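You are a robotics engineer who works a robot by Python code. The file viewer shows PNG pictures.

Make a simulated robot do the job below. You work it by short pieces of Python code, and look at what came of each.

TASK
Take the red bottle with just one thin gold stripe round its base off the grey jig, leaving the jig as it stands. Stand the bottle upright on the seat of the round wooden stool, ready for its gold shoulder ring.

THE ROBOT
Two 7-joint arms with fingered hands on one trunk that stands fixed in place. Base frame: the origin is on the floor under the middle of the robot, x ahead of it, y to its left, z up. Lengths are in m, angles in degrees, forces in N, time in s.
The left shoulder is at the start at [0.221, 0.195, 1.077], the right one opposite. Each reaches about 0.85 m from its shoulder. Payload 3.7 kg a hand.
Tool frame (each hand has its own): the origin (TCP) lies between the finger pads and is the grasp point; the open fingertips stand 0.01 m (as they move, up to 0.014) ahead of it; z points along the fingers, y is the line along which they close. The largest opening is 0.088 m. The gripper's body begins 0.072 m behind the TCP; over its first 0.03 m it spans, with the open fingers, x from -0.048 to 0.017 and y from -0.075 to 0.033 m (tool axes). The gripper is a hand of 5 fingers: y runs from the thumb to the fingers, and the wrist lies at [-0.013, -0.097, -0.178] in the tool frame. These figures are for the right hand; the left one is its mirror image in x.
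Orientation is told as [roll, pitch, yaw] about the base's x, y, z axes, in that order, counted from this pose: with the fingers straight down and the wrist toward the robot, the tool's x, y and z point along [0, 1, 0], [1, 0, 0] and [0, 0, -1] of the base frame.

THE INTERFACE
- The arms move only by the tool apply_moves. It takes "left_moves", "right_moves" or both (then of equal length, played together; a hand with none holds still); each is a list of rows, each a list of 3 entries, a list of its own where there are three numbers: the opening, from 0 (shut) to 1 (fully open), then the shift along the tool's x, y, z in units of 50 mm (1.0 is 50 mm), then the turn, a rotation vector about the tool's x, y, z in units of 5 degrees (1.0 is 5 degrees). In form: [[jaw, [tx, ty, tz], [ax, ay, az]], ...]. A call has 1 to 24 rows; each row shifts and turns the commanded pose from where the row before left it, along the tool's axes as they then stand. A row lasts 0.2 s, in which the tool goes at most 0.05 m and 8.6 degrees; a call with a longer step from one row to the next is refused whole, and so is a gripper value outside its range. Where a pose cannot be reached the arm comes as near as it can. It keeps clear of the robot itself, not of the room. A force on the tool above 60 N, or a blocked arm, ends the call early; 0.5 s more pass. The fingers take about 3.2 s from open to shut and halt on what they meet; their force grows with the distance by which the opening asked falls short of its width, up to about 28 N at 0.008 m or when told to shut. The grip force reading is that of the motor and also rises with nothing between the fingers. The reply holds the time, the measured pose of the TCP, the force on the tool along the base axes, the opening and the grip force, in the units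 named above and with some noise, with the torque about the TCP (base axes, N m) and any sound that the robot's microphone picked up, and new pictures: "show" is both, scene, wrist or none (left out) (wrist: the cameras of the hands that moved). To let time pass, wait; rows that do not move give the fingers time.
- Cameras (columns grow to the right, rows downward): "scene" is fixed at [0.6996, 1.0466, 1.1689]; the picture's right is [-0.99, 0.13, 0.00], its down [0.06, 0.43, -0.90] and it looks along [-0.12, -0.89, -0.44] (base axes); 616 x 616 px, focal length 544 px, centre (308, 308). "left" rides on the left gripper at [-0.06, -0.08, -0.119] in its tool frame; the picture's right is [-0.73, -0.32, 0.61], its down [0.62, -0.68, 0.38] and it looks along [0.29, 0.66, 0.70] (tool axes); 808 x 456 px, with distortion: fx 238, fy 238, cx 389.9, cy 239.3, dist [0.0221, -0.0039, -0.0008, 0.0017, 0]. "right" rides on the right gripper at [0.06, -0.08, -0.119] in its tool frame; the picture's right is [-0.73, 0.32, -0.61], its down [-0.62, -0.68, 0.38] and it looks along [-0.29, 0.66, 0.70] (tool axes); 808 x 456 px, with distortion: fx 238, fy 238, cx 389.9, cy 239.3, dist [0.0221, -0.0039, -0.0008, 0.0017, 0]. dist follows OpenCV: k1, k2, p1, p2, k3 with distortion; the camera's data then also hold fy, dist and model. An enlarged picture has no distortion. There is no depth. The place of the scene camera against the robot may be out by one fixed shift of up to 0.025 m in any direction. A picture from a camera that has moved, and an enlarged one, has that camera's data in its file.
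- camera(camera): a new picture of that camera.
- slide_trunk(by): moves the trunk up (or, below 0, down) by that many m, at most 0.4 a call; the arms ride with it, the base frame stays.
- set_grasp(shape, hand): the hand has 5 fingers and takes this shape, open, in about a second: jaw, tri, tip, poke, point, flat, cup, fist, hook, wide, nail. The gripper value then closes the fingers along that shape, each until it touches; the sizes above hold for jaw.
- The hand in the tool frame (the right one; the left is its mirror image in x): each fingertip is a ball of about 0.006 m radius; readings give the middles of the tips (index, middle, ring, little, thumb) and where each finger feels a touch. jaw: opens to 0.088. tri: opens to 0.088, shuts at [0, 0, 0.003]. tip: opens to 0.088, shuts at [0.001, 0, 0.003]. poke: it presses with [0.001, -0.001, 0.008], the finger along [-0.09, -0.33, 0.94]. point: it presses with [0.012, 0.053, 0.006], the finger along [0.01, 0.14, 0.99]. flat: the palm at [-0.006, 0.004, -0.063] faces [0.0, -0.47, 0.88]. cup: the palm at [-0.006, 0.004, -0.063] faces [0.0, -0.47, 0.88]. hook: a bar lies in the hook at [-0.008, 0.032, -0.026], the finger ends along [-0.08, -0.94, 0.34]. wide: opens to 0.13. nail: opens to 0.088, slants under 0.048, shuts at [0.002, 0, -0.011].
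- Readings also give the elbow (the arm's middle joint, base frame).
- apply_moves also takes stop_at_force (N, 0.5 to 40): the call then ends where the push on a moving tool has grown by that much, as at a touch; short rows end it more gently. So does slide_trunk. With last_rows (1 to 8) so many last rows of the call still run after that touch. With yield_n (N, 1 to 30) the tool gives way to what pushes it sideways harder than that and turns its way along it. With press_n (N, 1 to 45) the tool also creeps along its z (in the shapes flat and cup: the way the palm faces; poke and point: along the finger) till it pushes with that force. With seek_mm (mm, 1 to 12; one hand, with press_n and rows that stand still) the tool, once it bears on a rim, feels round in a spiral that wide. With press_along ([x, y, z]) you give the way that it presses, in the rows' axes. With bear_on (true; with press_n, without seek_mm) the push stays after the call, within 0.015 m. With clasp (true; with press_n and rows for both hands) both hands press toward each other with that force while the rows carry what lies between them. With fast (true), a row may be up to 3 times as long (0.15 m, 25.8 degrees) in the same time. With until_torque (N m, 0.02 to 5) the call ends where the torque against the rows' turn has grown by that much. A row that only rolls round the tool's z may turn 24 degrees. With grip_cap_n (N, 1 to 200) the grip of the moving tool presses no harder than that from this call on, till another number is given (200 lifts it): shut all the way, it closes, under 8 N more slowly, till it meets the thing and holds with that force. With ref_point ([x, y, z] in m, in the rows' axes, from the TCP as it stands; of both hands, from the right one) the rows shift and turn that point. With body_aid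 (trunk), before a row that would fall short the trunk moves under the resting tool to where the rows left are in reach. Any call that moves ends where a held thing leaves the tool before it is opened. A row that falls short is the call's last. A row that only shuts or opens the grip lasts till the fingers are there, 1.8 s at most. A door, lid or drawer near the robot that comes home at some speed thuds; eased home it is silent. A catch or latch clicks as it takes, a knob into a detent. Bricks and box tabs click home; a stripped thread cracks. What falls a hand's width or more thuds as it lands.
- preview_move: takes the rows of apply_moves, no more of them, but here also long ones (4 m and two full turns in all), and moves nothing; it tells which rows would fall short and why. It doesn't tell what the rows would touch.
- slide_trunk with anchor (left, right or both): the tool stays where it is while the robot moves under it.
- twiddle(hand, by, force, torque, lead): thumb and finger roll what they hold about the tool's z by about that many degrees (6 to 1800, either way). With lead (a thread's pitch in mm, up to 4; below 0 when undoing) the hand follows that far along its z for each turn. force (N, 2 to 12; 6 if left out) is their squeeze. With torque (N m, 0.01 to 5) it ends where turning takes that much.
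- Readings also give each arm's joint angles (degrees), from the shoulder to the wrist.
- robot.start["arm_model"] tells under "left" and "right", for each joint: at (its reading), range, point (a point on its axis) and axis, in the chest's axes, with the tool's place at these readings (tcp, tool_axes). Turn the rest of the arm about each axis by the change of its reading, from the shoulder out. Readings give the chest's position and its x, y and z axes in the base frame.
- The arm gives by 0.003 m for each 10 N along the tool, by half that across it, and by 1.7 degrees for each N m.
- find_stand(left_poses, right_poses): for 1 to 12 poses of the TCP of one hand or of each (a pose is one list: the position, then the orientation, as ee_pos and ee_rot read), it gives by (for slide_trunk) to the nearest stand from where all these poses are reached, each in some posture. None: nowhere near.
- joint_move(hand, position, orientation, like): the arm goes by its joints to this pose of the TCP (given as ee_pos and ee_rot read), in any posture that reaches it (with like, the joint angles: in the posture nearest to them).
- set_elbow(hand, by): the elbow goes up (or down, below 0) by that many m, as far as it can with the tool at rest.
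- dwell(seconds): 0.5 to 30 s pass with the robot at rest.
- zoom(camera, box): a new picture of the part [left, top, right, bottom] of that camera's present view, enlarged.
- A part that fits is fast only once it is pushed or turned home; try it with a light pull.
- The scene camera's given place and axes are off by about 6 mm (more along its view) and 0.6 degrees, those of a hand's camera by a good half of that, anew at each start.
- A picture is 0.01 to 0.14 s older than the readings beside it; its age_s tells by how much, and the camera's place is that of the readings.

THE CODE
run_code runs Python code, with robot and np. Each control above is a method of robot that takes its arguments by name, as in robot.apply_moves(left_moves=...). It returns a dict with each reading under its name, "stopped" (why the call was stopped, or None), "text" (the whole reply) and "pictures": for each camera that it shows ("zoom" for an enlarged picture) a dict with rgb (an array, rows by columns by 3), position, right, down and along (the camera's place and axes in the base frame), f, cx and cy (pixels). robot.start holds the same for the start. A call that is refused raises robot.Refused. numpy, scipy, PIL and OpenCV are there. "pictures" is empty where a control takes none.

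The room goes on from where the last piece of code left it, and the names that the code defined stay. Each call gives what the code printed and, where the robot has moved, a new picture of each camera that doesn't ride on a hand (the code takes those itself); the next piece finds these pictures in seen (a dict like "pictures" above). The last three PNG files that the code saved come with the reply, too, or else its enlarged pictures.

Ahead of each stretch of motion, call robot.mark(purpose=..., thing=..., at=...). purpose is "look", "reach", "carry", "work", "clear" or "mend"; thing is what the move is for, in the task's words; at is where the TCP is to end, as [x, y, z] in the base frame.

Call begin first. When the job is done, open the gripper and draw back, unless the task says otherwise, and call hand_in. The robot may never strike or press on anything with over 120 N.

Request:
begin()

```text
The code runs in /workdir/runs/start0.
time_s: 0.0
left_ee_pos: [0.5094, 0.3105, 1.0777]
left_ee_rot: [0.0, 0.1, 0.0]
left_wrist_force: [-0.1, 0.4, 0.4]
left_wrist_torque: [0.0, 0.02, -0.03]
left_gripper_width: 0.0877
left_grip_force: 0.0
left_shape: jaw
left_fingertips: [[-0.005, 0.0487, 0.0019], [0.009, 0.0501, 0.0026], [0.0238, 0.0497, 0.0002], [0.0364, 0.0477, -0.015], [0.0003, -0.0501, 0.0009]]
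left_joint angles: [84.4, 71.1, 3.5, 136.7, 88.4, -114.2, 47.7]
left_elbow: [0.3186, 0.5106, 1.0281]
right_ee_pos: [0.524, -0.0635, 1.123]
right_ee_rot: [0.0, 0.0, 0.1]
right_wrist_force: [-0.5, 0.2, 0.6]
right_wrist_torque: [0.02, -0.01, -0.03]
right_gripper_width: 0.0877
right_grip_force: 0.0
right_shape: jaw
right_fingertips: [[0.0051, 0.0493, 0.0022], [-0.0086, 0.0503, 0.0022], [-0.0234, 0.0493, 0.0005], [-0.0357, 0.0477, -0.0151], [-0.0003, -0.0491, 0.0013]]
right_joint angles: [144.6, 32.8, -59.6, 129.7, 90.9, -115.2, 93.0]
right_elbow: [0.4922, -0.354, 1.1882]
trunk travel left (down, up): [-0.104, 0.311]
chest position: [0.2043, 0.0005, 1.0879]
chest axes: [[0.8131, -0.0002, -0.5821], [0.0002, 1.0, 0.0], [0.5821, -0.0001, 0.8131]]
at 0 s; pictures: scene
```

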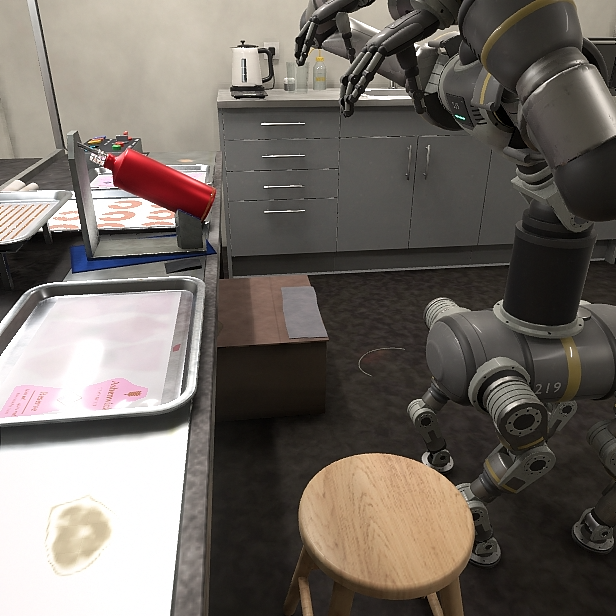

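```python
from PIL import Image
print(robot.start.keys())
print(robot.start['arm_model'])
p=robot.start['pictures']['scene']; print({k:v for k,v in p.items() if k!='rgb'})
z=robot.zoom(camera='scene',box=[50,110,240,300])
print({k:v for k,v in z['pictures']['zoom'].items() if k!='rgb'}, z['pictures']['zoom']['rgb'].shape)
Image.fromarray(z['pictures']['zoom']['rgb']).save('z.png')
l=robot.camera(camera='left'); r=robot.camera(camera='right')
Image.fromarray(l['pictures']['left']['rgb']).save('l.png')
Image.fromarray(r['pictures']['right']['rgb']).save('r.png')
print({k:v for k,v in l['pictures']['left'].items() if k!='rgb'})
print({k:v for k,v in r['pictures']['right'].items() if k!='rgb'})
```

```text
dict_keys(['stopped', 'text', 'time_s', 'left_ee_pos', 'left_ee_rot', 'left_wrist_force', 'left_wrist_torque', 'left_gripper_width', 'left_grip_force', 'left_shape', 'left_fingertips', 'left_joint angles', 'left_elbow', 'right_ee_pos', 'right_ee_rot', 'right_wrist_force', 'right_wrist_torque', 'right_gripper_width', 'right_grip_force', 'right_shape', 'right_fingertips', 'right_joint angles', 'right_elbow', 'trunk travel left (down, up)', 'chest position', 'chest axes', 'pictures', 'arm_model'])
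{'left': {'at': [84.39, 71.14, 3.55, 136.66, 88.36, -114.19, 47.74], 'range': [[-66.0, 170.0], [-23.0, 147.0], [-147.0, 147.0], [2.0, 144.0], [-164.0, 164.0], [-115.0, 115.0], [-172.0, 172.0]], 'point': [[0.02, 0.125, 0.0], [0.02, 0.195, 0.0], [0.0521, 0.2895, -0.0032], [0.1282, 0.5105, 0.0195], [0.1154, 0.4641, 0.1103], [0.0721, 0.3232, 0.2583], [0.1246, 0.3232, 0.2418]], 'axis': [[0.0, -1.0, 0.0], [0.0977, 0.0, 0.9952], [-0.3216, -0.9463, 0.0316], [0.946, -0.3226, -0.0307], [0.207, 0.6746, -0.7086], [-0.2222, -0.6729, -0.7055], [-0.9539, 0.0004, 0.3]], 'slides': [False, False, False, False, False, False, False], 'tcp': [0.2543, 0.3105, 0.1699], 'tool_axes': [[0.0002, 1.0, -0.0007], [0.8137, 0.0002, 0.5813], [0.5813, -0.0006, -0.8137]]}, 'right': {'at': [144.58, 32.84, -59.59, 129.66, 90.93, -115.16, 92.98], 'range': [[-66.0, 170.0], [-23.0, 147.0], [-147.0, 147.0], [2.0, 144.0], [-164.0, 164.0], [-115.0, 115.0], [-172.0, 172.0]], 'point': [[0.02, -0.125, 0.0], [0.02, -0.195, 0.0], [0.0686, -0.2491, 0.0684], [0.1778, -0.3537, 0.2481], [0.1451, -0.2635, 0.2849], [0.0575, -0.0747, 0.3021], [0.1099, -0.0747, 0.2856]], 'axis': [[0.0, -1.0, 0.0], [0.8149, 0.0, -0.5796], [0.487, -0.5423, 0.6847], [-0.8619, -0.4253, 0.2762], [-0.4197, 0.9039, 0.0823], [0.2986, 0.0519, 0.953], [0.9542, -0.0002, -0.299]], 'slides': [False, False, False, False, False, False, False], 'tcp': [0.2397, -0.0621, 0.2139], 'tool_axes': [[0.0002, 1.0, 0.0001], [0.8131, -0.0002, 0.5821], [0.5821, -0.0001, -0.8131]]}}
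{'position': array([0.6996, 1.0466, 1.1689]), 'right': array([-0.9917,  0.1284,  0.    ]), 'down': array([ 0.056 ,  0.4321, -0.9001]), 'along': array([-0.1156, -0.8926, -0.4357]), 'f': 543.5, 'cx': 308.0, 'cy': 308.0, 'age_s': 0.047}
{'position': array([0.6996, 1.0466, 1.1689]), 'right': array([-0.9917,  0.1284,  0.    ]), 'down': array([ 0.056 ,  0.4321, -0.9001]), 'along': array([-0.1156, -0.8926, -0.4357]), 'f': 1762.0, 'cx': 836.5, 'cy': 641.9, 'age_s': 0.047} (616, 616, 3)
{'position': array([0.4313, 0.2522, 1.1976]), 'right': array([-0.3237, -0.7268, -0.6059]), 'down': array([-0.682 ,  0.6231, -0.3829]), 'along': array([ 0.6558,  0.2893, -0.6973]), 'f': 238.0, 'cx': 389.9, 'cy': 239.3, 'fy': 238.0, 'dist': array([ 0.0221, -0.0039, -0.0008,  0.0017,  0.    ]), 'model': 'radial', 'age_s': 0.028}
{'position': array([ 0.4454, -0.0013,  1.2408]), 'right': array([ 0.3248, -0.7249,  0.6075]), 'down': array([-0.6799, -0.6255, -0.3828]), 'along': array([ 0.6575, -0.2887, -0.696 ]), 'f': 238.0, 'cx': 389.9, 'cy': 239.3, 'fy': 238.0, 'dist': array([ 0.0221, -0.0039, -0.0008,  0.0017,  0.    ]), 'model': 'radial', 'age_s': 0.049}
at 0 s; pictures: z.png, l.png, r.png
```

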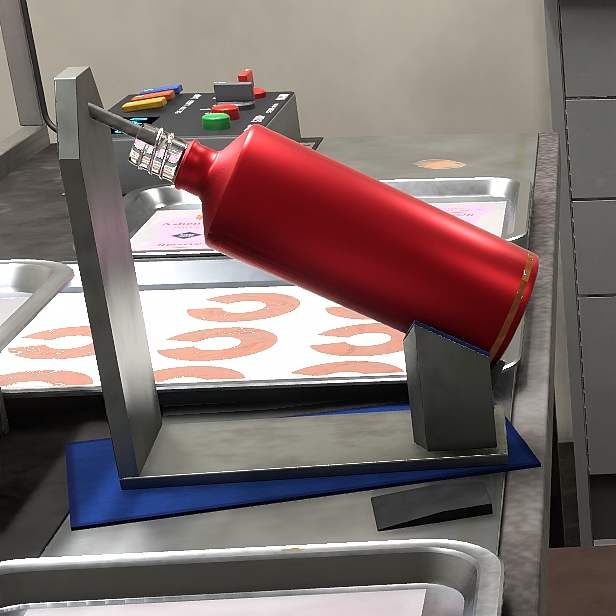

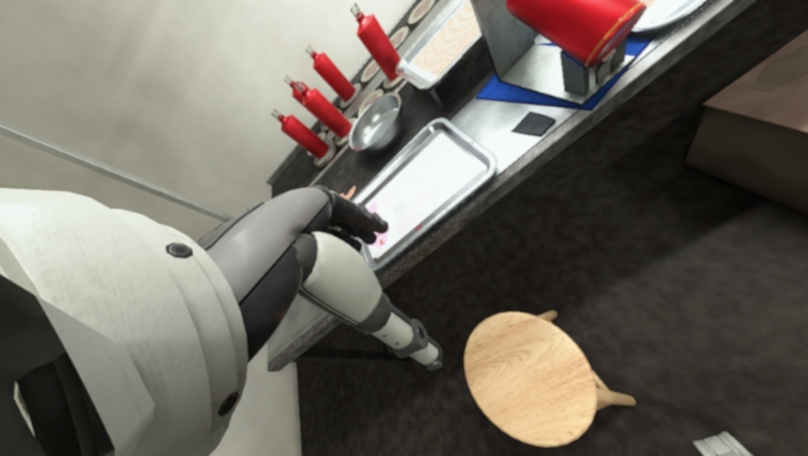

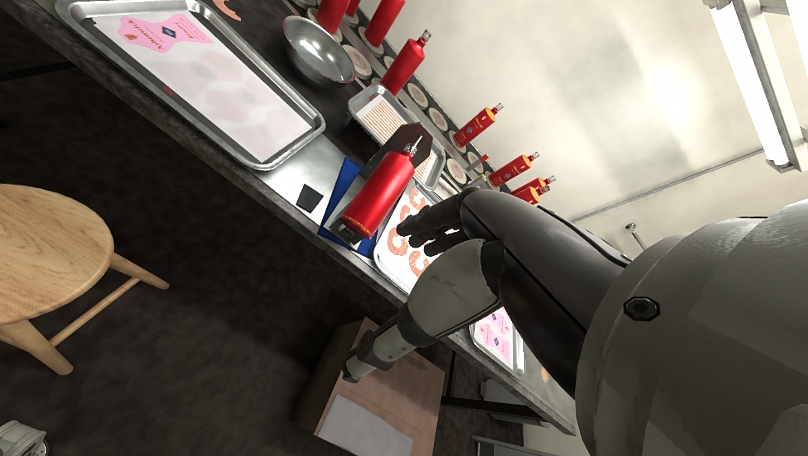

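```python
P={}
def zm(name,cam,box):
    z=robot.zoom(camera=cam,box=box)['pictures']['zoom']
    P[name]=z
    Image.fromarray(z['rgb']).save(name+'.png')
    print(name,{k:v for k,v in z.items() if k!='rgb'}, z['rgb'].shape)
    return z
P['s1']=z['pictures']['zoom']; P['l0']=l['pictures']['left']; P['r0']=r['pictures']['right']; P['s0']=p
zm('r1','right',[300,110,460,270]);
zm('l1','left',[470,0,670,140]);
zm('s2','scene',[65,125,135,195]);
```

```text
r1 {'position': array([ 0.4454, -0.0013,  1.2408]), 'right': array([ 0.3248, -0.7249,  0.6075]), 'down': array([-0.6799, -0.6255, -0.3828]), 'along': array([ 0.6575, -0.2887, -0.696 ]), 'f': 681.2, 'cx': 432.4, 'cy': 367.3, 'age_s': 0.049} (455, 808, 3)
l1 {'position': array([0.4313, 0.2522, 1.1976]), 'right': array([-0.3237, -0.7268, -0.6059]), 'down': array([-0.682 ,  0.6231, -0.3829]), 'along': array([ 0.6558,  0.2893, -0.6973]), 'f': 787.2, 'cx': -174.4, 'cy': 773.7, 'age_s': 0.028} (455, 808, 3)
s2 {'position': array([0.6996, 1.0466, 1.1689]), 'right': array([-0.9917,  0.1284,  0.    ]), 'down': array([ 0.056 ,  0.4321, -0.9001]), 'along': array([-0.1156, -0.8926, -0.4357]), 'f': 4782.6, 'cx': 2138.4, 'cy': 1610.4, 'age_s': 0.047} (616, 616, 3)
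at 0 s; pictures: r1.png, l1.png, s2.png
```

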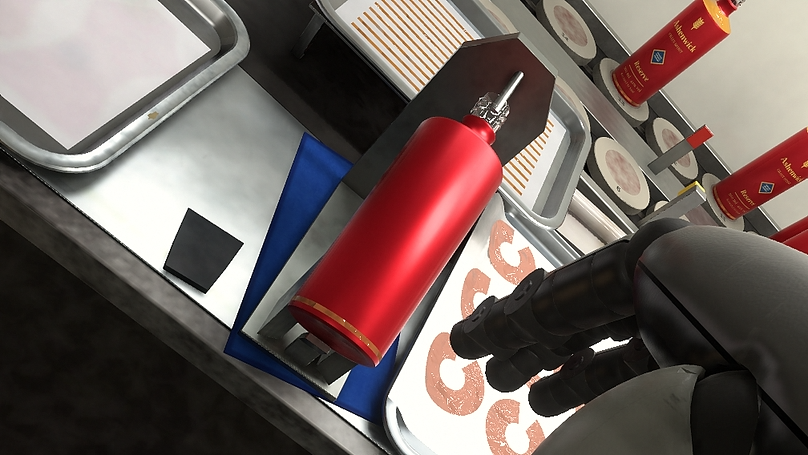

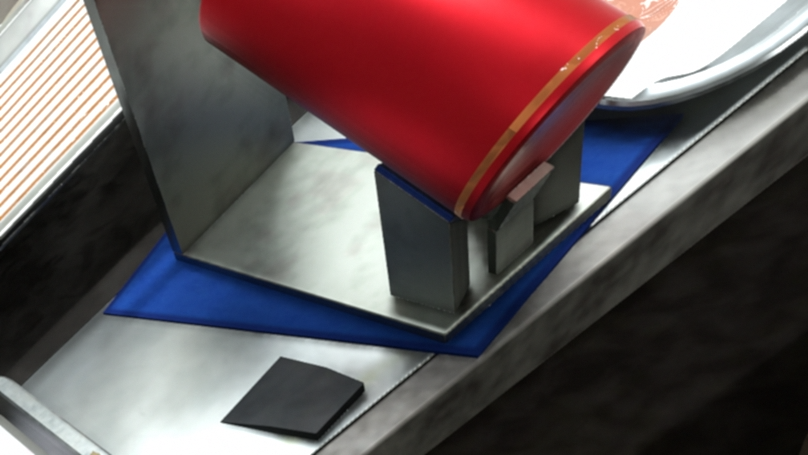

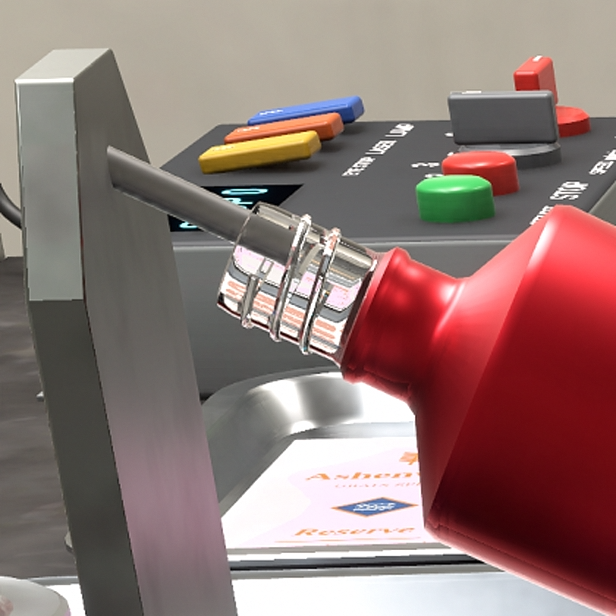

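```python
zm('r2','right',[320,205,390,255]);
zm('l2','left',[560,20,660,100]);
zm('r3','right',[385,120,445,170]);
```

```text
r2 {'position': array([ 0.4454, -0.0013,  1.2408]), 'right': array([ 0.3248, -0.7249,  0.6075]), 'down': array([-0.6799, -0.6255, -0.3828]), 'along': array([ 0.6575, -0.2887, -0.696 ]), 'f': 2168.7, 'cx': 722.0, 'cy': 312.0, 'age_s': 0.049} (455, 808, 3)
l2 {'position': array([0.4313, 0.2522, 1.1976]), 'right': array([-0.3237, -0.7268, -0.6059]), 'down': array([-0.682 ,  0.6231, -0.3829]), 'along': array([ 0.6558,  0.2893, -0.6973]), 'f': 1380.3, 'cx': -834.6, 'cy': 1238.2, 'age_s': 0.028} (455, 808, 3)
r3 {'position': array([ 0.4454, -0.0013,  1.2408]), 'right': array([ 0.3248, -0.7249,  0.6075]), 'down': array([-0.6799, -0.6255, -0.3828]), 'along': array([ 0.6575, -0.2887, -0.696 ]), 'f': 2186.7, 'cx': 174.7, 'cy': 1089.1, 'age_s': 0.049} (455, 808, 3)
at 0 s; pictures: r2.png, l2.png, r3.png
```

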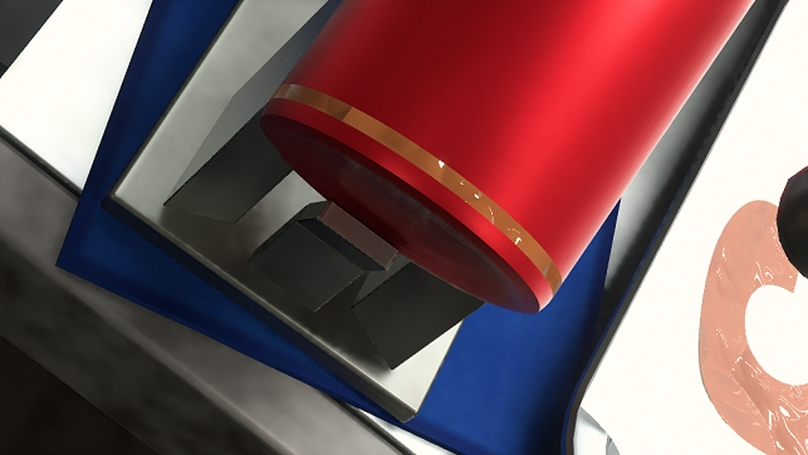

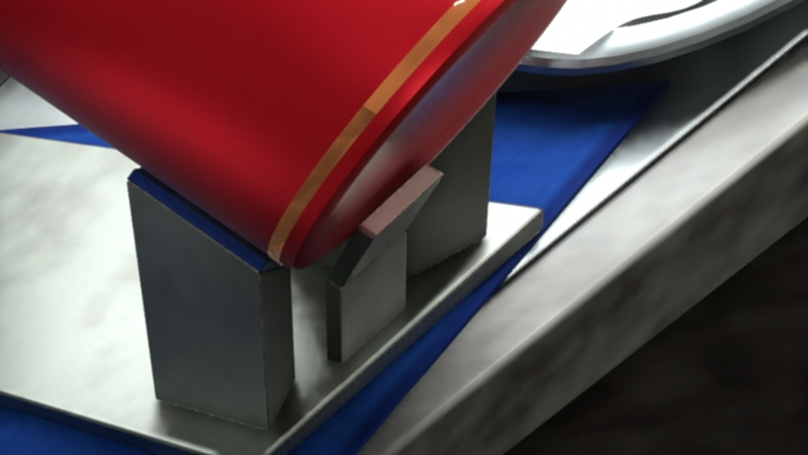

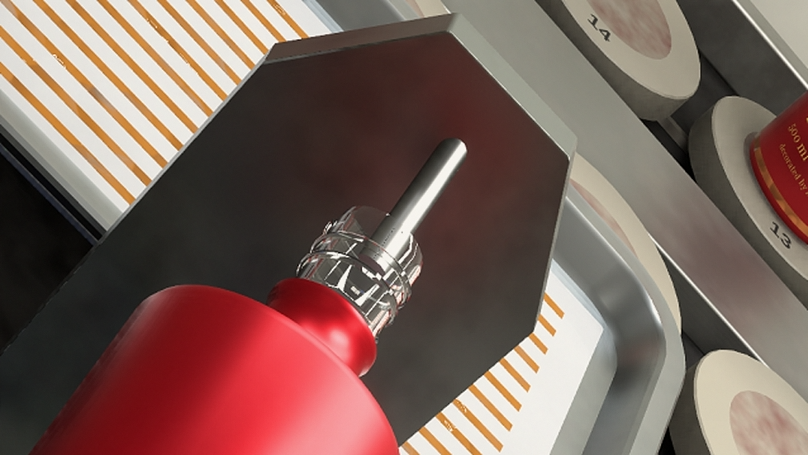

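```python
zm('s3','scene',[150,170,240,260]);
zm('s4','scene',[280,420,490,616]);
zm('l3','left',[420,290,680,456]);
```

```text
s3 {'position': array([0.6996, 1.0466, 1.1689]), 'right': array([-0.9917,  0.1284,  0.    ]), 'down': array([ 0.056 ,  0.4321, -0.9001]), 'along': array([-0.1156, -0.8926, -0.4357]), 'f': 3719.8, 'cx': 1081.4, 'cy': 944.5, 'age_s': 0.047} (616, 616, 3)
s4 {'position': array([0.6996, 1.0466, 1.1689]), 'right': array([-0.9917,  0.1284,  0.    ]), 'down': array([ 0.056 ,  0.4321, -0.9001]), 'along': array([-0.1156, -0.8926, -0.4357]), 'f': 1594.2, 'cx': 82.1, 'cy': -287.5, 'age_s': 0.047} (616, 616, 3)
l3 {'position': array([0.4313, 0.2522, 1.1976]), 'right': array([-0.3237, -0.7268, -0.6059]), 'down': array([-0.682 ,  0.6231, -0.3829]), 'along': array([ 0.6558,  0.2893, -0.6973]), 'f': 660.2, 'cx': -27.7, 'cy': -137.8, 'age_s': 0.028} (455, 808, 3)
at 0 s; pictures: s3.png, s4.png, l3.png
```

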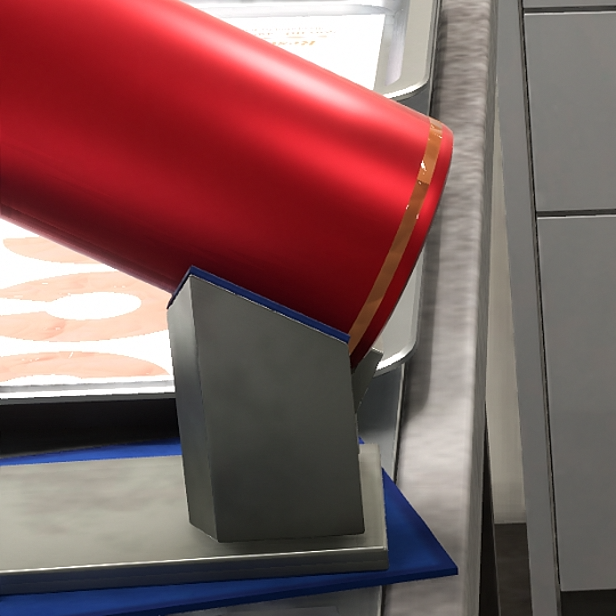

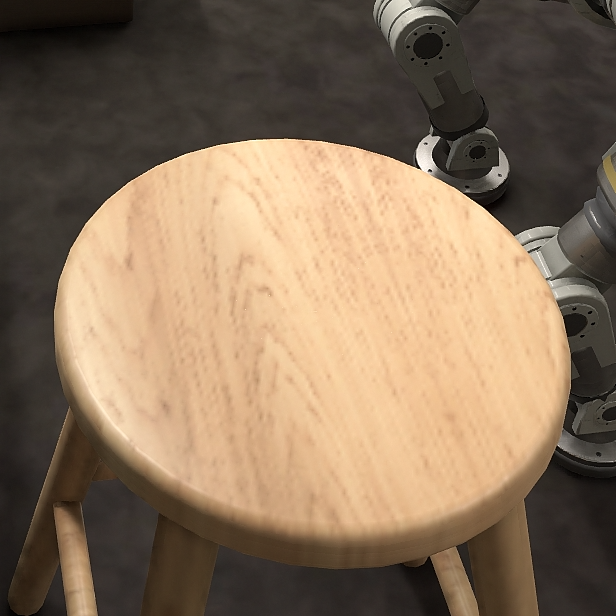

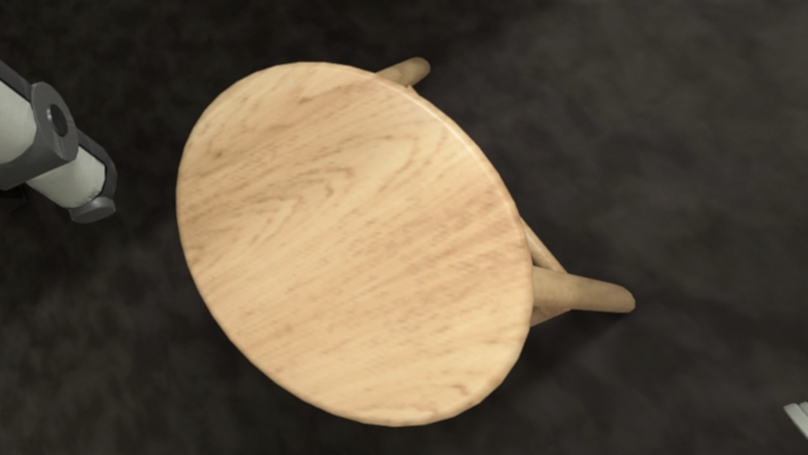

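```python
import cv2
from scipy.optimize import least_squares
from scipy.spatial.transform import Rotation as Rot
def ray(c,uv):
    if 'dist' in c and c['dist'] is not None:
        K=np.array([[c['f'],0,c['cx']],[0,c.get('fy',c['f']),c['cy']],[0,0,1]])
        n=cv2.undistortPoints(np.array([[uv]],float),K,np.array(c['dist']))[0,0]
    else: n=((uv[0]-c['cx'])/c['f'],(uv[1]-c['cy'])/c['f'])
    d=n[0]*np.array(c['right'])+n[1]*np.array(c['down'])+np.array(c['along'])
    return np.array(c['position']),d/np.linalg.norm(d)
def proj(c,X):
    X=np.atleast_2d(X)-c['position']
    q=np.stack([X@c['right'],X@c['down'],X@c['along']],1)
    if 'dist' in c and c['dist'] is not None:
        K=np.array([[c['f'],0,c['cx']],[0,c.get('fy',c['f']),c['cy']],[0,0,1]])
        return cv2.projectPoints(q,np.zeros(3),np.zeros(3),K,np.array(c['dist']))[0][:,0]
    return np.stack([c['cx']+c['f']*q[:,0]/q[:,2],c['cy']+c['f']*q[:,1]/q[:,2]],1)
def tri(obs):
    A=np.zeros((3,3));b=np.zeros(3);rs=[]
    for n,uv in obs:
        o,d=ray(P[n],uv);M=np.eye(3)-np.outer(d,d);A+=M;b+=M@o;rs.append((o,M))
    X=np.linalg.solve(A,b)
    return X,[round(float(np.linalg.norm(M@(X-o)))*1000,1) for o,M in rs]
np.set_printoptions(precision=4,suppress=True)
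F={
'baseL':[('l1',(445,333)),('r2',(108,195)),('s3',(387,548))],
'baseR':[('l2',(541,210)),('r2',(413,415)),('s3',(378,445))],
'mat':[('l1',(480,356)),('r2',(57,266)),('s3',(457,573))],
'matfar':[('l1',(105,313)),('r1',(305,131)),('s1',(71,529))],
'lipL':[('l2',(373,236)),('r2',(317,218)),('s3',(383,353))],
'lipR':[('l2',(442,174)),('r2',(388,270))],
'lipLi':[('l2',(359,227)),('r2',(327,201))],
'lipRi':[('l2',(428,165)),('r2',(398,253))],
'pin':[('r3',(455,148)),('s2',(110,165))],
'topL':[('r3',(448,30)),('s2',(75,82))],
'topR':[('r3',(570,158)),('s2',(108,48))],
'shL':[('r3',(263,63)),('s2',(83,300))],
'sq1':[('l1',(221,422)),('r1',(189,208)),('s1',(377,530))],
'sq2':[('l1',(281,357)),('r1',(243,243)),('s1',(371,496))],
'crL':[('l2',(268,429)),('r2',(164,204)),('s3',(364,533))],
}
for k,o in F.items():
    print(k,tri(o), tri(o[:2]) if len(o)==3 else '')
```

```text
baseL (array([ 0.7693, -0.0247,  0.7868]), [5.5, 3.4, 4.0]) (array([ 0.7798, -0.0289,  0.7703]), [0.0, 0.0])
baseR (array([ 0.775 , -0.1198,  0.7872]), [6.5, 3.8, 5.1]) (array([ 0.7875, -0.1284,  0.7676]), [0.1, 0.1])
mat (array([ 0.7494, -0.0262,  0.7775]), [5.6, 3.4, 3.8]) (array([ 0.7594, -0.0305,  0.7607]), [0.3, 0.3])
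matfar (array([1.0175, 0.0435, 0.7754]), [5.9, 1.0, 5.5]) (array([1.0245, 0.0428, 0.7666]), [2.7, 2.7])
lipL (array([ 0.7677, -0.0623,  0.8345]), [6.8, 3.9, 5.2]) (array([ 0.7804, -0.0689,  0.8162]), [0.3, 0.3])
lipR (array([ 0.7826, -0.0911,  0.8151]), [0.5, 0.5]) 
lipLi (array([ 0.7841, -0.0681,  0.8191]), [0.4, 0.4]) 
lipRi (array([ 0.7863, -0.0903,  0.818 ]), [0.6, 0.6]) 
pin (array([ 0.9942, -0.0634,  0.9956]), [5.2, 5.2]) 
topL (array([ 0.9925, -0.0419,  1.0154]), [5.6, 5.6]) 
topR (array([ 0.9958, -0.085 ,  1.0159]), [6.2, 6.2]) 
shL (array([ 0.9912, -0.0149,  0.9757]), [5.5, 5.5]) 
sq1 (array([0.8412, 0.0672, 0.7759]), [5.3, 2.6, 4.3]) (array([0.8514, 0.0663, 0.7618]), [1.1, 1.1])
sq2 (array([0.8492, 0.017 , 0.7776]), [5.8, 2.7, 5.2]) (array([0.8597, 0.0147, 0.7627]), [1.1, 1.1])
crL (array([ 0.7766, -0.0365,  0.7875]), [6.0, 3.5, 4.1]) (array([ 0.7883, -0.0415,  0.7698]), [0.5, 0.5])
at 0 s; pictures: none, as the robot has not moved
```

```python
R0=np.array([[0,1,0],[1,0,0],[0,0,-1]],float).T
def Rof(rpy): return Rot.from_euler('xyz',rpy,degrees=True).as_matrix()@R0
def rpyof(R): return Rot.from_matrix(R@R0.T).as_euler('xyz',degrees=True)
S=robot.start
tips={h:np.array(S[h+'_ee_pos'])+np.array(S[h+'_fingertips'])@Rof(S[h+'_ee_rot']).T for h in('left','right')}
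print(tips)
from PIL import ImageDraw
def overlay(name,pts,out,c=None,r=3,col=(0,255,0)):
    c=c or P[name]
    im=Image.fromarray(P[name]['rgb']).copy();d=ImageDraw.Draw(im)
    for u,v in proj(c,pts): d.ellipse([u-r,v-r,u+r,v+r],outline=col)
    im.save(out)
zm('s5','scene',[330,40,440,130]); zm('s6','scene',[280,10,380,90])
allt=np.vstack([tips['left'],tips['right']])
overlay('s5',allt,'o5.png');overlay('s6',allt,'o6.png')
print(proj(P['s5'],allt),proj(P['s6'],allt))
import os; os.remove('s5.png'); os.remove('s6.png')
```

```text
{'left': array([[0.5581, 0.3055, 1.0757],
       [0.5595, 0.3195, 1.075 ],
       [0.5591, 0.3343, 1.0774],
       [0.5571, 0.3469, 1.0926],
       [0.4593, 0.3108, 1.0769]]), 'right': array([[ 0.5733, -0.0583,  1.1208],
       [ 0.5743, -0.072 ,  1.1208],
       [ 0.5733, -0.0868,  1.1225],
       [ 0.5718, -0.0991,  1.1381],
       [ 0.4749, -0.0639,  1.1217]])}
s5 {'position': array([0.6996, 1.0466, 1.1689]), 'right': array([-0.9917,  0.1284,  0.    ]), 'down': array([ 0.056 ,  0.4321, -0.9001]), 'along': array([-0.1156, -0.8926, -0.4357]), 'f': 3043.5, 'cx': -123.2, 'cy': 1556.8, 'age_s': 0.047} (616, 616, 3)
s6 {'position': array([0.6996, 1.0466, 1.1689]), 'right': array([-0.9917,  0.1284,  0.    ]), 'down': array([ 0.056 ,  0.4321, -0.9001]), 'along': array([-0.1156, -0.8926, -0.4357]), 'f': 3347.8, 'cx': 172.5, 'cy': 1897.3, 'age_s': 0.047} (616, 616, 3)
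[[  68.1525  522.0108]
 [  73.2689  533.0463]
 [  87.3898  530.5476]
 [ 109.0368  466.0007]
 [ 480.8864  512.784 ]
 [-172.6748  242.627 ]
 [-180.2619  240.7631]
 [-182.2934  233.3786]
 [-182.0891  182.559 ]
 [ 112.1482  237.2362]] [[382.9847 759.0489]
 [388.6126 771.1878]
 [404.1453 768.4392]
 [427.9567 697.4387]
 [836.9851 748.8996]
 [118.0785 451.7313]
 [109.7329 449.681 ]
 [107.4982 441.5582]
 [107.723  385.6575]
 [431.3791 445.8015]]
at 0 s; pictures: o5.png, o6.png
```

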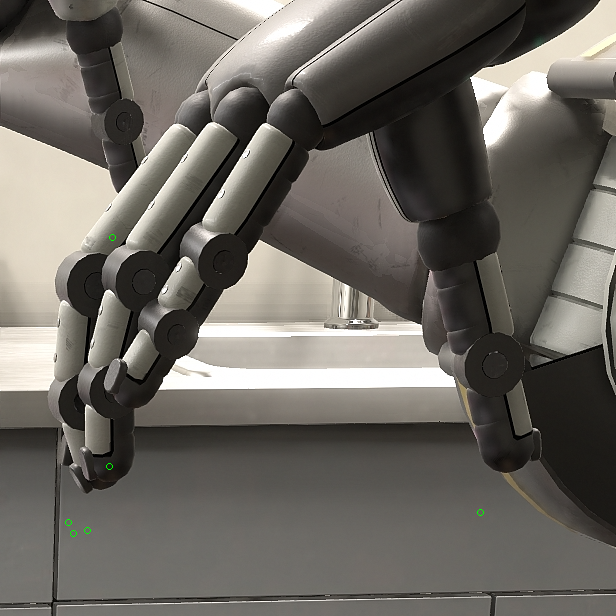

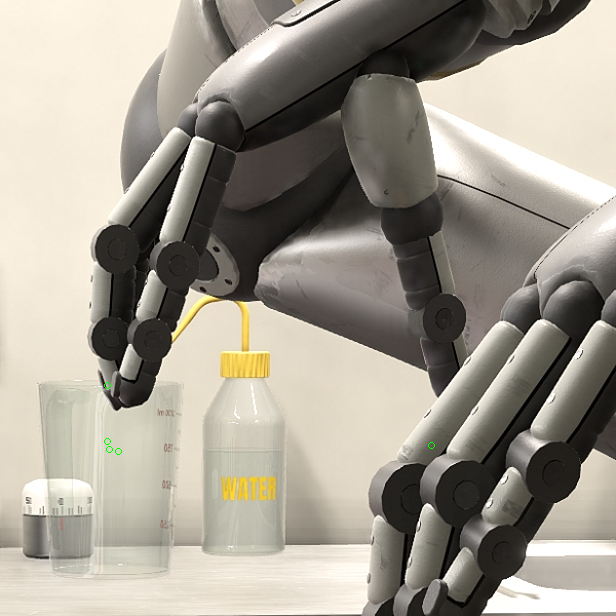

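```python
zm('l4','left',[300,190,500,390]); zm('r4','right',[300,190,500,400])
overlay('l4',tips['left'],'ol4.png');overlay('r4',tips['right'],'or4.png')
os.remove('l4.png'); os.remove('r4.png')
print(proj(P['l4'],tips['left']),proj(P['r4'],tips['right']))
zm('r5','right',[0,160,220,390]);
```

```text
l4 {'position': array([0.4313, 0.2522, 1.1976]), 'right': array([-0.3237, -0.7268, -0.6059]), 'down': array([-0.682 ,  0.6231, -0.3829]), 'along': array([ 0.6558,  0.2893, -0.6973]), 'f': 544.8, 'cx': 381.5, 'cy': 112.6, 'age_s': 0.028} (455, 808, 3)
r4 {'position': array([ 0.4454, -0.0013,  1.2408]), 'right': array([ 0.3248, -0.7249,  0.6075]), 'down': array([-0.6799, -0.6255, -0.3828]), 'along': array([ 0.6575, -0.2887, -0.696 ]), 'f': 519.2, 'cx': 382.6, 'cy': 107.3, 'age_s': 0.049} (455, 808, 3)
[[363.8932  93.0287]
 [334.996  116.7622]
 [301.1677 141.1162]
 [244.7974 152.4437]
 [479.4657 402.7632]] [[410.7179  92.1955]
 [438.2654 114.2262]
 [468.6426 139.3172]
 [523.3605 148.7225]
 [307.5271 386.3206]]
r5 {'position': array([ 0.4454, -0.0013,  1.2408]), 'right': array([ 0.3248, -0.7249,  0.6075]), 'down': array([-0.6799, -0.6255, -0.3828]), 'along': array([ 0.6575, -0.2887, -0.696 ]), 'f': 476.7, 'cx': 834.9, 'cy': 156.9, 'age_s': 0.049} (455, 808, 3)
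at 0 s; pictures: ol4.png, or4.png, r5.png
```

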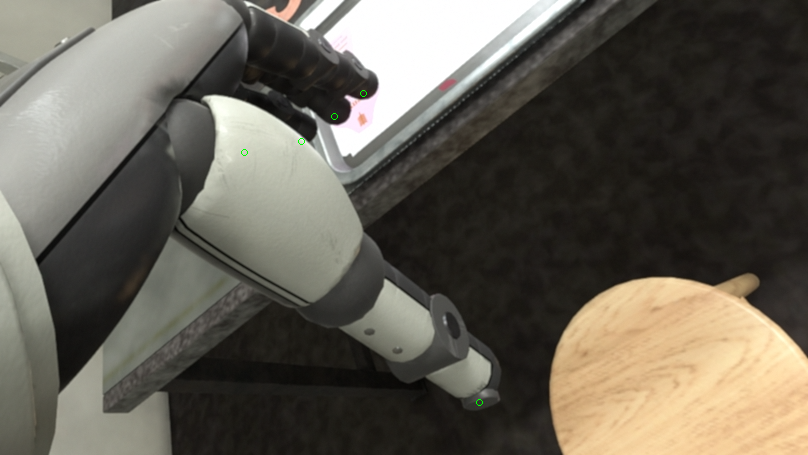

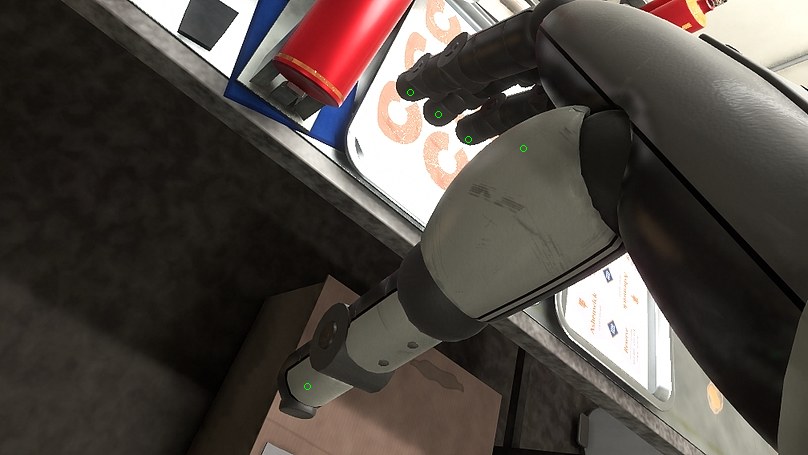

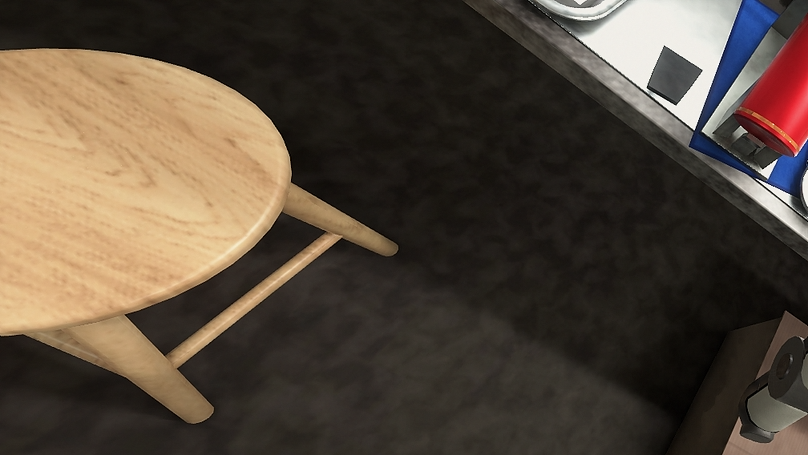

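```python
known=[('s5',(505,449),tips['left'][4],4),('s5',(110,464),tips['left'][2],4),('s6',(137,388),tips['right'][0],4),('s6',(449,383),tips['right'][4],5),
('l4',(362,83),tips['left'][0],3),('l4',(335,109),tips['left'][1],3),('r4',(411,86),tips['right'][0],3),('r4',(438,111),tips['right'][1],3),('r4',(470,130),tips['right'][2],3)]
F['boxc']=[('l0',(702,105)),('r4',(329,275)),('s0',(328,337))]
F.pop('boxc')
camidx={'s':0,'l':1,'r':2}
def adj(c,v):
    c=dict(c);R=Rot.from_rotvec(v[3:]).as_matrix()
    c['position']=np.array(c['position'])+v[:3]
    for k in('right','down','along'): c[k]=R@np.array(c[k])
    return c
keys=list(F)
x0=np.concatenate([np.zeros(18)]+[tri(F[k])[0] for k in keys])
def res(x):
    r=[]
    for i,(sp,sa) in enumerate([(0.013,0.5),(0.003,0.3),(0.003,0.3)]):
        r+=list(x[6*i:6*i+3]/sp)+list(x[6*i+3:6*i+6]/np.radians(sa))
    for n,uv,X,s in known:
        i=camidx[n[0]];r+=list((proj(adj(P[n],x[6*i:6*i+6]),X)[0]-uv)/s)
    Xs={}
    for j,k in enumerate(keys):
        X=x[18+3*j:21+3*j];Xs[k]=X
        for n,uv in F[k]:
            i=camidx[n[0]];r+=list((proj(adj(P[n],x[6*i:6*i+6]),X)[0]-uv)/2.5)
    for a,b in [('baseL','baseR'),('mat','matfar'),('topL','topR'),('lipL','lipR')]:
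        r.append((Xs[a][2]-Xs[b][2])/0.001)
    return np.array(r)
sol=least_squares(res,x0,loss='soft_l1')
CV=sol.x[:18].reshape(3,6)
print(CV[:,:3],np.degrees(CV[:,3:]));print(np.round(res(sol.x),1))
XS={k:sol.x[18+3*j:21+3*j] for j,k in enumerate(keys)}
cov=np.linalg.inv(sol.jac.T@sol.jac);sd=np.sqrt(np.diag(cov))
for j,k in enumerate(keys): print(k,XS[k],sd[18+3*j:21+3*j])
def C(n): return adj(P[n],CV[camidx[n[0]]])
```

```text
[[ 0.0038  0.0012 -0.0077]
 [-0.0054  0.0003  0.0017]
 [-0.0012 -0.0009 -0.0007]] [[ 0.5173  0.0236  0.1033]
 [-0.0991 -0.0683  0.0041]
 [-0.0788  0.1658 -0.0488]]
[ 0.3  0.1 -0.6  1.   0.   0.2 -1.8  0.1  0.6 -0.3 -0.2  0.  -0.4 -0.3
 -0.2 -0.3  0.6 -0.2  0.1 -0.1  0.  -0.  -0.2  0.   0.4  0.   0.2  0.6
 -0.2 -0.3  0.1  0.   0.3 -0.9 -0.2  1.1  0.1  0.6  0.2  0.  -0.1  0.
  0.1  0.3  0.4 -0.5  0.4 -0.1 -0.3  0.3  0.1  0.1  0.  -0.2 -0.5  0.3
  0.2  1.1 -0.  -0.2  0.3 -0.1 -0.2 -0.1 -0.3  0.5  0.1 -0.5 -0.3 -0.2
  0.   0.   0.  -0.  -0.2 -0.2 -0.1  0.2 -0.7  0.5 -0.3 -0.6 -0.2  0.1
 -0.1 -0.2  0.4 -0.3  0.2  0.5  0.5 -0.4  0.2  0.4 -0.2 -0.1 -0.   0.2
  0.   0.  -0.3 -0.2  0.2  0.1  0.3  0.2  0.   0.  -0.3  0.3 -0.5 -0.3
  0.2 -0.1 -0.2  0.5]
baseL [ 0.7768 -0.0308  0.7695] [0.0022 0.0019 0.0026]
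baseR [ 0.7831 -0.1295  0.7692] [0.0023 0.0024 0.0027]
mat [ 0.7565 -0.0324  0.7601] [0.0021 0.0019 0.0026]
matfar [1.0283 0.0396 0.7601] [0.0038 0.0027 0.0028]
lipL [ 0.7758 -0.07    0.8179] [0.0021 0.0019 0.0023]
lipR [ 0.7776 -0.0918  0.8175] [0.0023 0.002  0.0025]
lipLi [ 0.78   -0.0694  0.8203] [0.0024 0.0019 0.0026]
lipRi [ 0.7819 -0.0914  0.8196] [0.0025 0.0021 0.0027]
pin [ 1.0039 -0.0665  0.9818] [0.0031 0.0023 0.002 ]
topL [ 1.0019 -0.0445  1.0022] [0.0031 0.0022 0.0019]
topR [ 1.0058 -0.0888  1.0023] [0.0031 0.0024 0.0019]
shL [ 1.0007 -0.0169  0.962 ] [0.0031 0.0022 0.002 ]
sq1 [0.8494 0.0643 0.7603] [0.0027 0.0021 0.0029]
sq2 [0.8579 0.0125 0.7615] [0.0029 0.0023 0.003 ]
crL [ 0.7844 -0.043   0.7704] [0.0022 0.002  0.0026]
at 0 s; pictures: none, as the robot has not moved
```

```python
def redmask(n):
    a=P[n]['rgb'].astype(float)
    return ((a[...,0]>1.6*a[...,1]+8)&(a[...,0]>1.4*a[...,2]+8))
for n in('s1','r1','l1'):
    a=P[n]['rgb'].copy();m=redmask(n).astype(np.uint8)
    cs,_=cv2.findContours(m,cv2.RETR_EXTERNAL,cv2.CHAIN_APPROX_NONE);c=max(cs,key=cv2.contourArea)
    P[n+'_c']=c[:,0].astype(float)
    cv2.drawContours(a,[c],-1,(0,255,0),1);Image.fromarray(a).save('m'+n+'.png')
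```

```text
at 0 s; pictures: ms1.png, mr1.png, ml1.png
```

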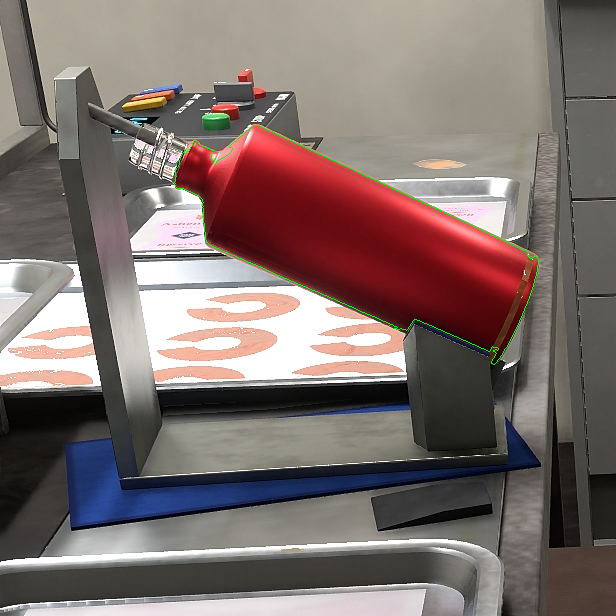

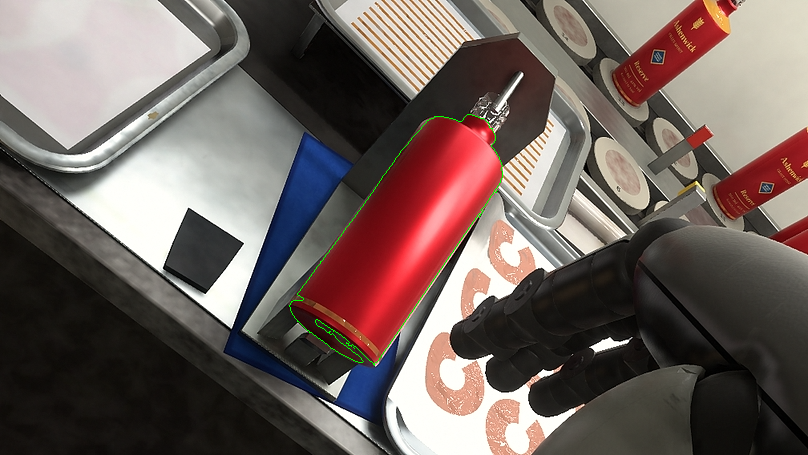

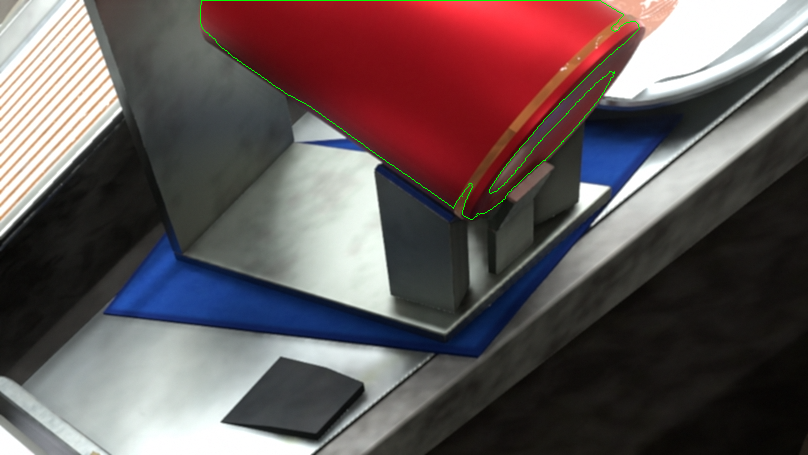

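```python
def near_seg(pts,a,b,tol=5):
    a=np.array(a,float);b=np.array(b,float);d=b-a;L=np.linalg.norm(d);d/=L
    t=(pts-a)@d;n=np.abs((pts-a)@np.array([-d[1],d[0]]))
    return pts[(t>0)&(t<L)&(n<tol)][::4]
E=[('s1',near_seg(P['s1_c'],(270,130),(520,247))),('s1',near_seg(P['s1_c'],(220,252),(390,326))),
('r1',near_seg(P['r1_c'],(410,140),(300,290))),('r1',near_seg(P['r1_c'],(495,190),(390,345))),
('l1',near_seg(P['l1_c'],(225,52),(370,153))),('l1',near_seg(P['l1_c'],(606,3),(622,13),3))]
def axis(az,el): return np.array([np.cos(el)*np.cos(az),np.cos(el)*np.sin(az),np.sin(el)])
rays=[[ray(C(n),uv) for uv in pts] for n,pts in E]
def rc(x):
    c=np.array([0.85,x[0],x[1]]);a=axis(x[2],x[3]);r=[]
    for rr in rays:
        for o,d in rr:
            n=np.cross(a,d);n/=np.linalg.norm(n);r.append(abs((c-o)@n)-x[4])
    return np.array(r)*1000
s=least_squares(rc,[-0.076,0.89,0.06,0.5,0.037]);print(s.x,np.degrees(s.x[2:4]),np.std(s.fun))
c0=np.array([0.85,s.x[0],s.x[1]]);A=axis(s.x[2],s.x[3]);RB=s.x[4]
Lf=np.cross([0,0,1],A);Lf/=np.linalg.norm(Lf);U=np.cross(A,Lf)
def sil(n,uv):
    o,d=ray(C(n),uv);nn=np.cross(A,d);nn/=np.linalg.norm(nn)
    t=np.linalg.solve(np.stack([A,-d,nn],1),o-c0);return np.round([t[0],t[2]],4)
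for nm,n,uv in [('base top','s3',(452,133)),('stripe','s3',(437,121)),('shoulder top','s2',(565,205)),('shoulder bot','s2',(425,530)),('neck top','s2',(465,279)),('neck bot','s2',(412,402)),('collar top','s2',(400,248)),('collar bot','s2',(343,375)),('mouth top','s2',(258,201)),('mouth bot','s2',(217,302)),('thr top','s2',(378,252)),('thr bot','s2',(338,362)),
 ('pin root top','s2',(110,146)),('pin root bot','s2',(112,186)),('pin top','s2',(250,209)),('pin bot','s2',(236,243)),
 ('pin L','r3',(445,140)),('pin R','r3',(467,153)),('pin L2','r3',(390,212)),('pin R2','r3',(413,231)),('glassL','r3',(330,225)),('glassR','r3',(420,270))]:
    print(nm,sil(n,uv))
for k in('lipL','lipR','lipLi','lipRi','pin'):
    v=XS[k]-c0;print(k,np.array([v@A,v@Lf,v@U]))
print(A,Lf,U)
```

```text
[-0.0758  0.892   0.0615  0.4948  0.0389] [ 3.5259 28.3522] 0.34830522128549485
base top [-0.0936 -0.0381]
stripe [-0.0881 -0.0395]
shoulder top [ 0.0907 -0.0391]
shoulder bot [0.0922 0.0396]
neck top [ 0.104 -0.015]
neck bot [0.1047 0.0147]
collar top [ 0.1187 -0.0152]
collar bot [0.1198 0.0154]
mouth top [ 0.1486 -0.0116]
mouth bot [0.1487 0.0121]
thr top [ 0.1225 -0.0124]
thr bot [0.1217 0.0133]
pin root top [ 0.1795 -0.0092]
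pin root bot [ 0.1763 -0.0015]
pin top [ 0.1495 -0.0093]
pin bot [ 0.1495 -0.0013]
pin L [0.1831 0.0018]
pin R [ 0.1841 -0.0048]
pin L2 [0.1563 0.0026]
pin R2 [ 0.1561 -0.005 ]
glassL [0.1423 0.0131]
glassR [ 0.1483 -0.0122]
lipL [-0.1001  0.0104 -0.0302]
lipR [-0.0999 -0.0115 -0.0308]
lipLi [-0.0952  0.0107 -0.0301]
lipRi [-0.0951 -0.0113 -0.031 ]
pin [ 0.1783 -0.0002  0.0058]
[0.8784 0.0541 0.4749] [-0.0615  0.9981  0.    ] [-0.474  -0.0292  0.88  ]
at 0 s; pictures: none, as the robot has not moved
```

```python
def tri2(obs):
    Aa=np.zeros((3,3));b=np.zeros(3);rs=[]
    for n,uv in obs:
        o,d=ray(C(n),uv);M=np.eye(3)-np.outer(d,d);Aa+=M;b+=M@o;rs.append((o,M))
    X=np.linalg.solve(Aa,b)
    return X,[round(float(np.linalg.norm(M@(X-o)))*1000,1) for o,M in rs]
B=np.stack([A,Lf,U],1)
for nm,o in [('cr top front',[('l2',(129,181)),('s3',(190,275))]),('cr top back',[('l2',(261,274)),('s3',(349,345))]),('cr bot front',[('l2',(156,399)),('s3',(217,540))]),('knot',[('s4',(248,265)),('l3',(358,176)),('r5',(155,185))])]:
    X,e=tri2(o);print(nm,X,e,(X-c0)@B)
# stool outlines
O={'s4':[(55,315),(62,270),(80,230),(110,195),(160,163),(220,144),(285,139),(350,146),(410,165),(470,196),(520,242),(552,290),(570,345)],
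'l3':[(177,195),(186,142),(215,98),(260,70),(305,62),(360,69),(440,110),(490,163),(519,215),(532,290),(522,350),(490,393),(440,420),(390,426),(340,416),(280,386),(230,339),(190,268)],
'r5':[(50,48),(120,53),(190,70),(245,97),(280,133),(291,170)]}
rr=[(n,ray(C(n),uv)) for n in O for uv in O[n]]
def rs_(x):
    r=[]
    for n,(o,d) in rr:
        X=o+d*(x[2]-o[2])/d[2];r.append(np.hypot(X[0]-x[0],X[1]-x[1])-x[3])
    return np.array(r)*1000
s=least_squares(rs_,[0.5,0.45,0.55,0.14]);print(s.x,np.round(s.fun,1));ST=s.x
```

```text
cr top front [ 0.8271 -0.0406  0.8526] [0.4, 0.4] [-0.0369  0.0365 -0.0248]
cr top back [ 0.7833 -0.0428  0.8292] [0.3, 0.3] [-0.0866  0.0371 -0.0246]
cr bot front [ 0.8275 -0.0405  0.7705] [0.4, 0.4] [-0.0756  0.0366 -0.0973]
knot [0.516  0.353  0.4384] [3.1, 2.8, 4.3] [-0.4856  0.4485 -0.2534]
[0.4912 0.3976 0.4448 0.145 ] [-2.3 -3.  -2.6 -2.2 -2.  -1.7 -1.5 -0.   0.7  3.1  3.   3.6  4.7 -0.3
  2.   2.6  2.6  2.   1.6  1.2  0.2  0.  -1.7 -0.9 -1.8 -2.3 -2.1 -2.3
 -1.6 -1.4 -1.6  1.   0.4 -0.4 -0.   0.9  2.4]
at 0 s; pictures: none, as the robot has not moved
```

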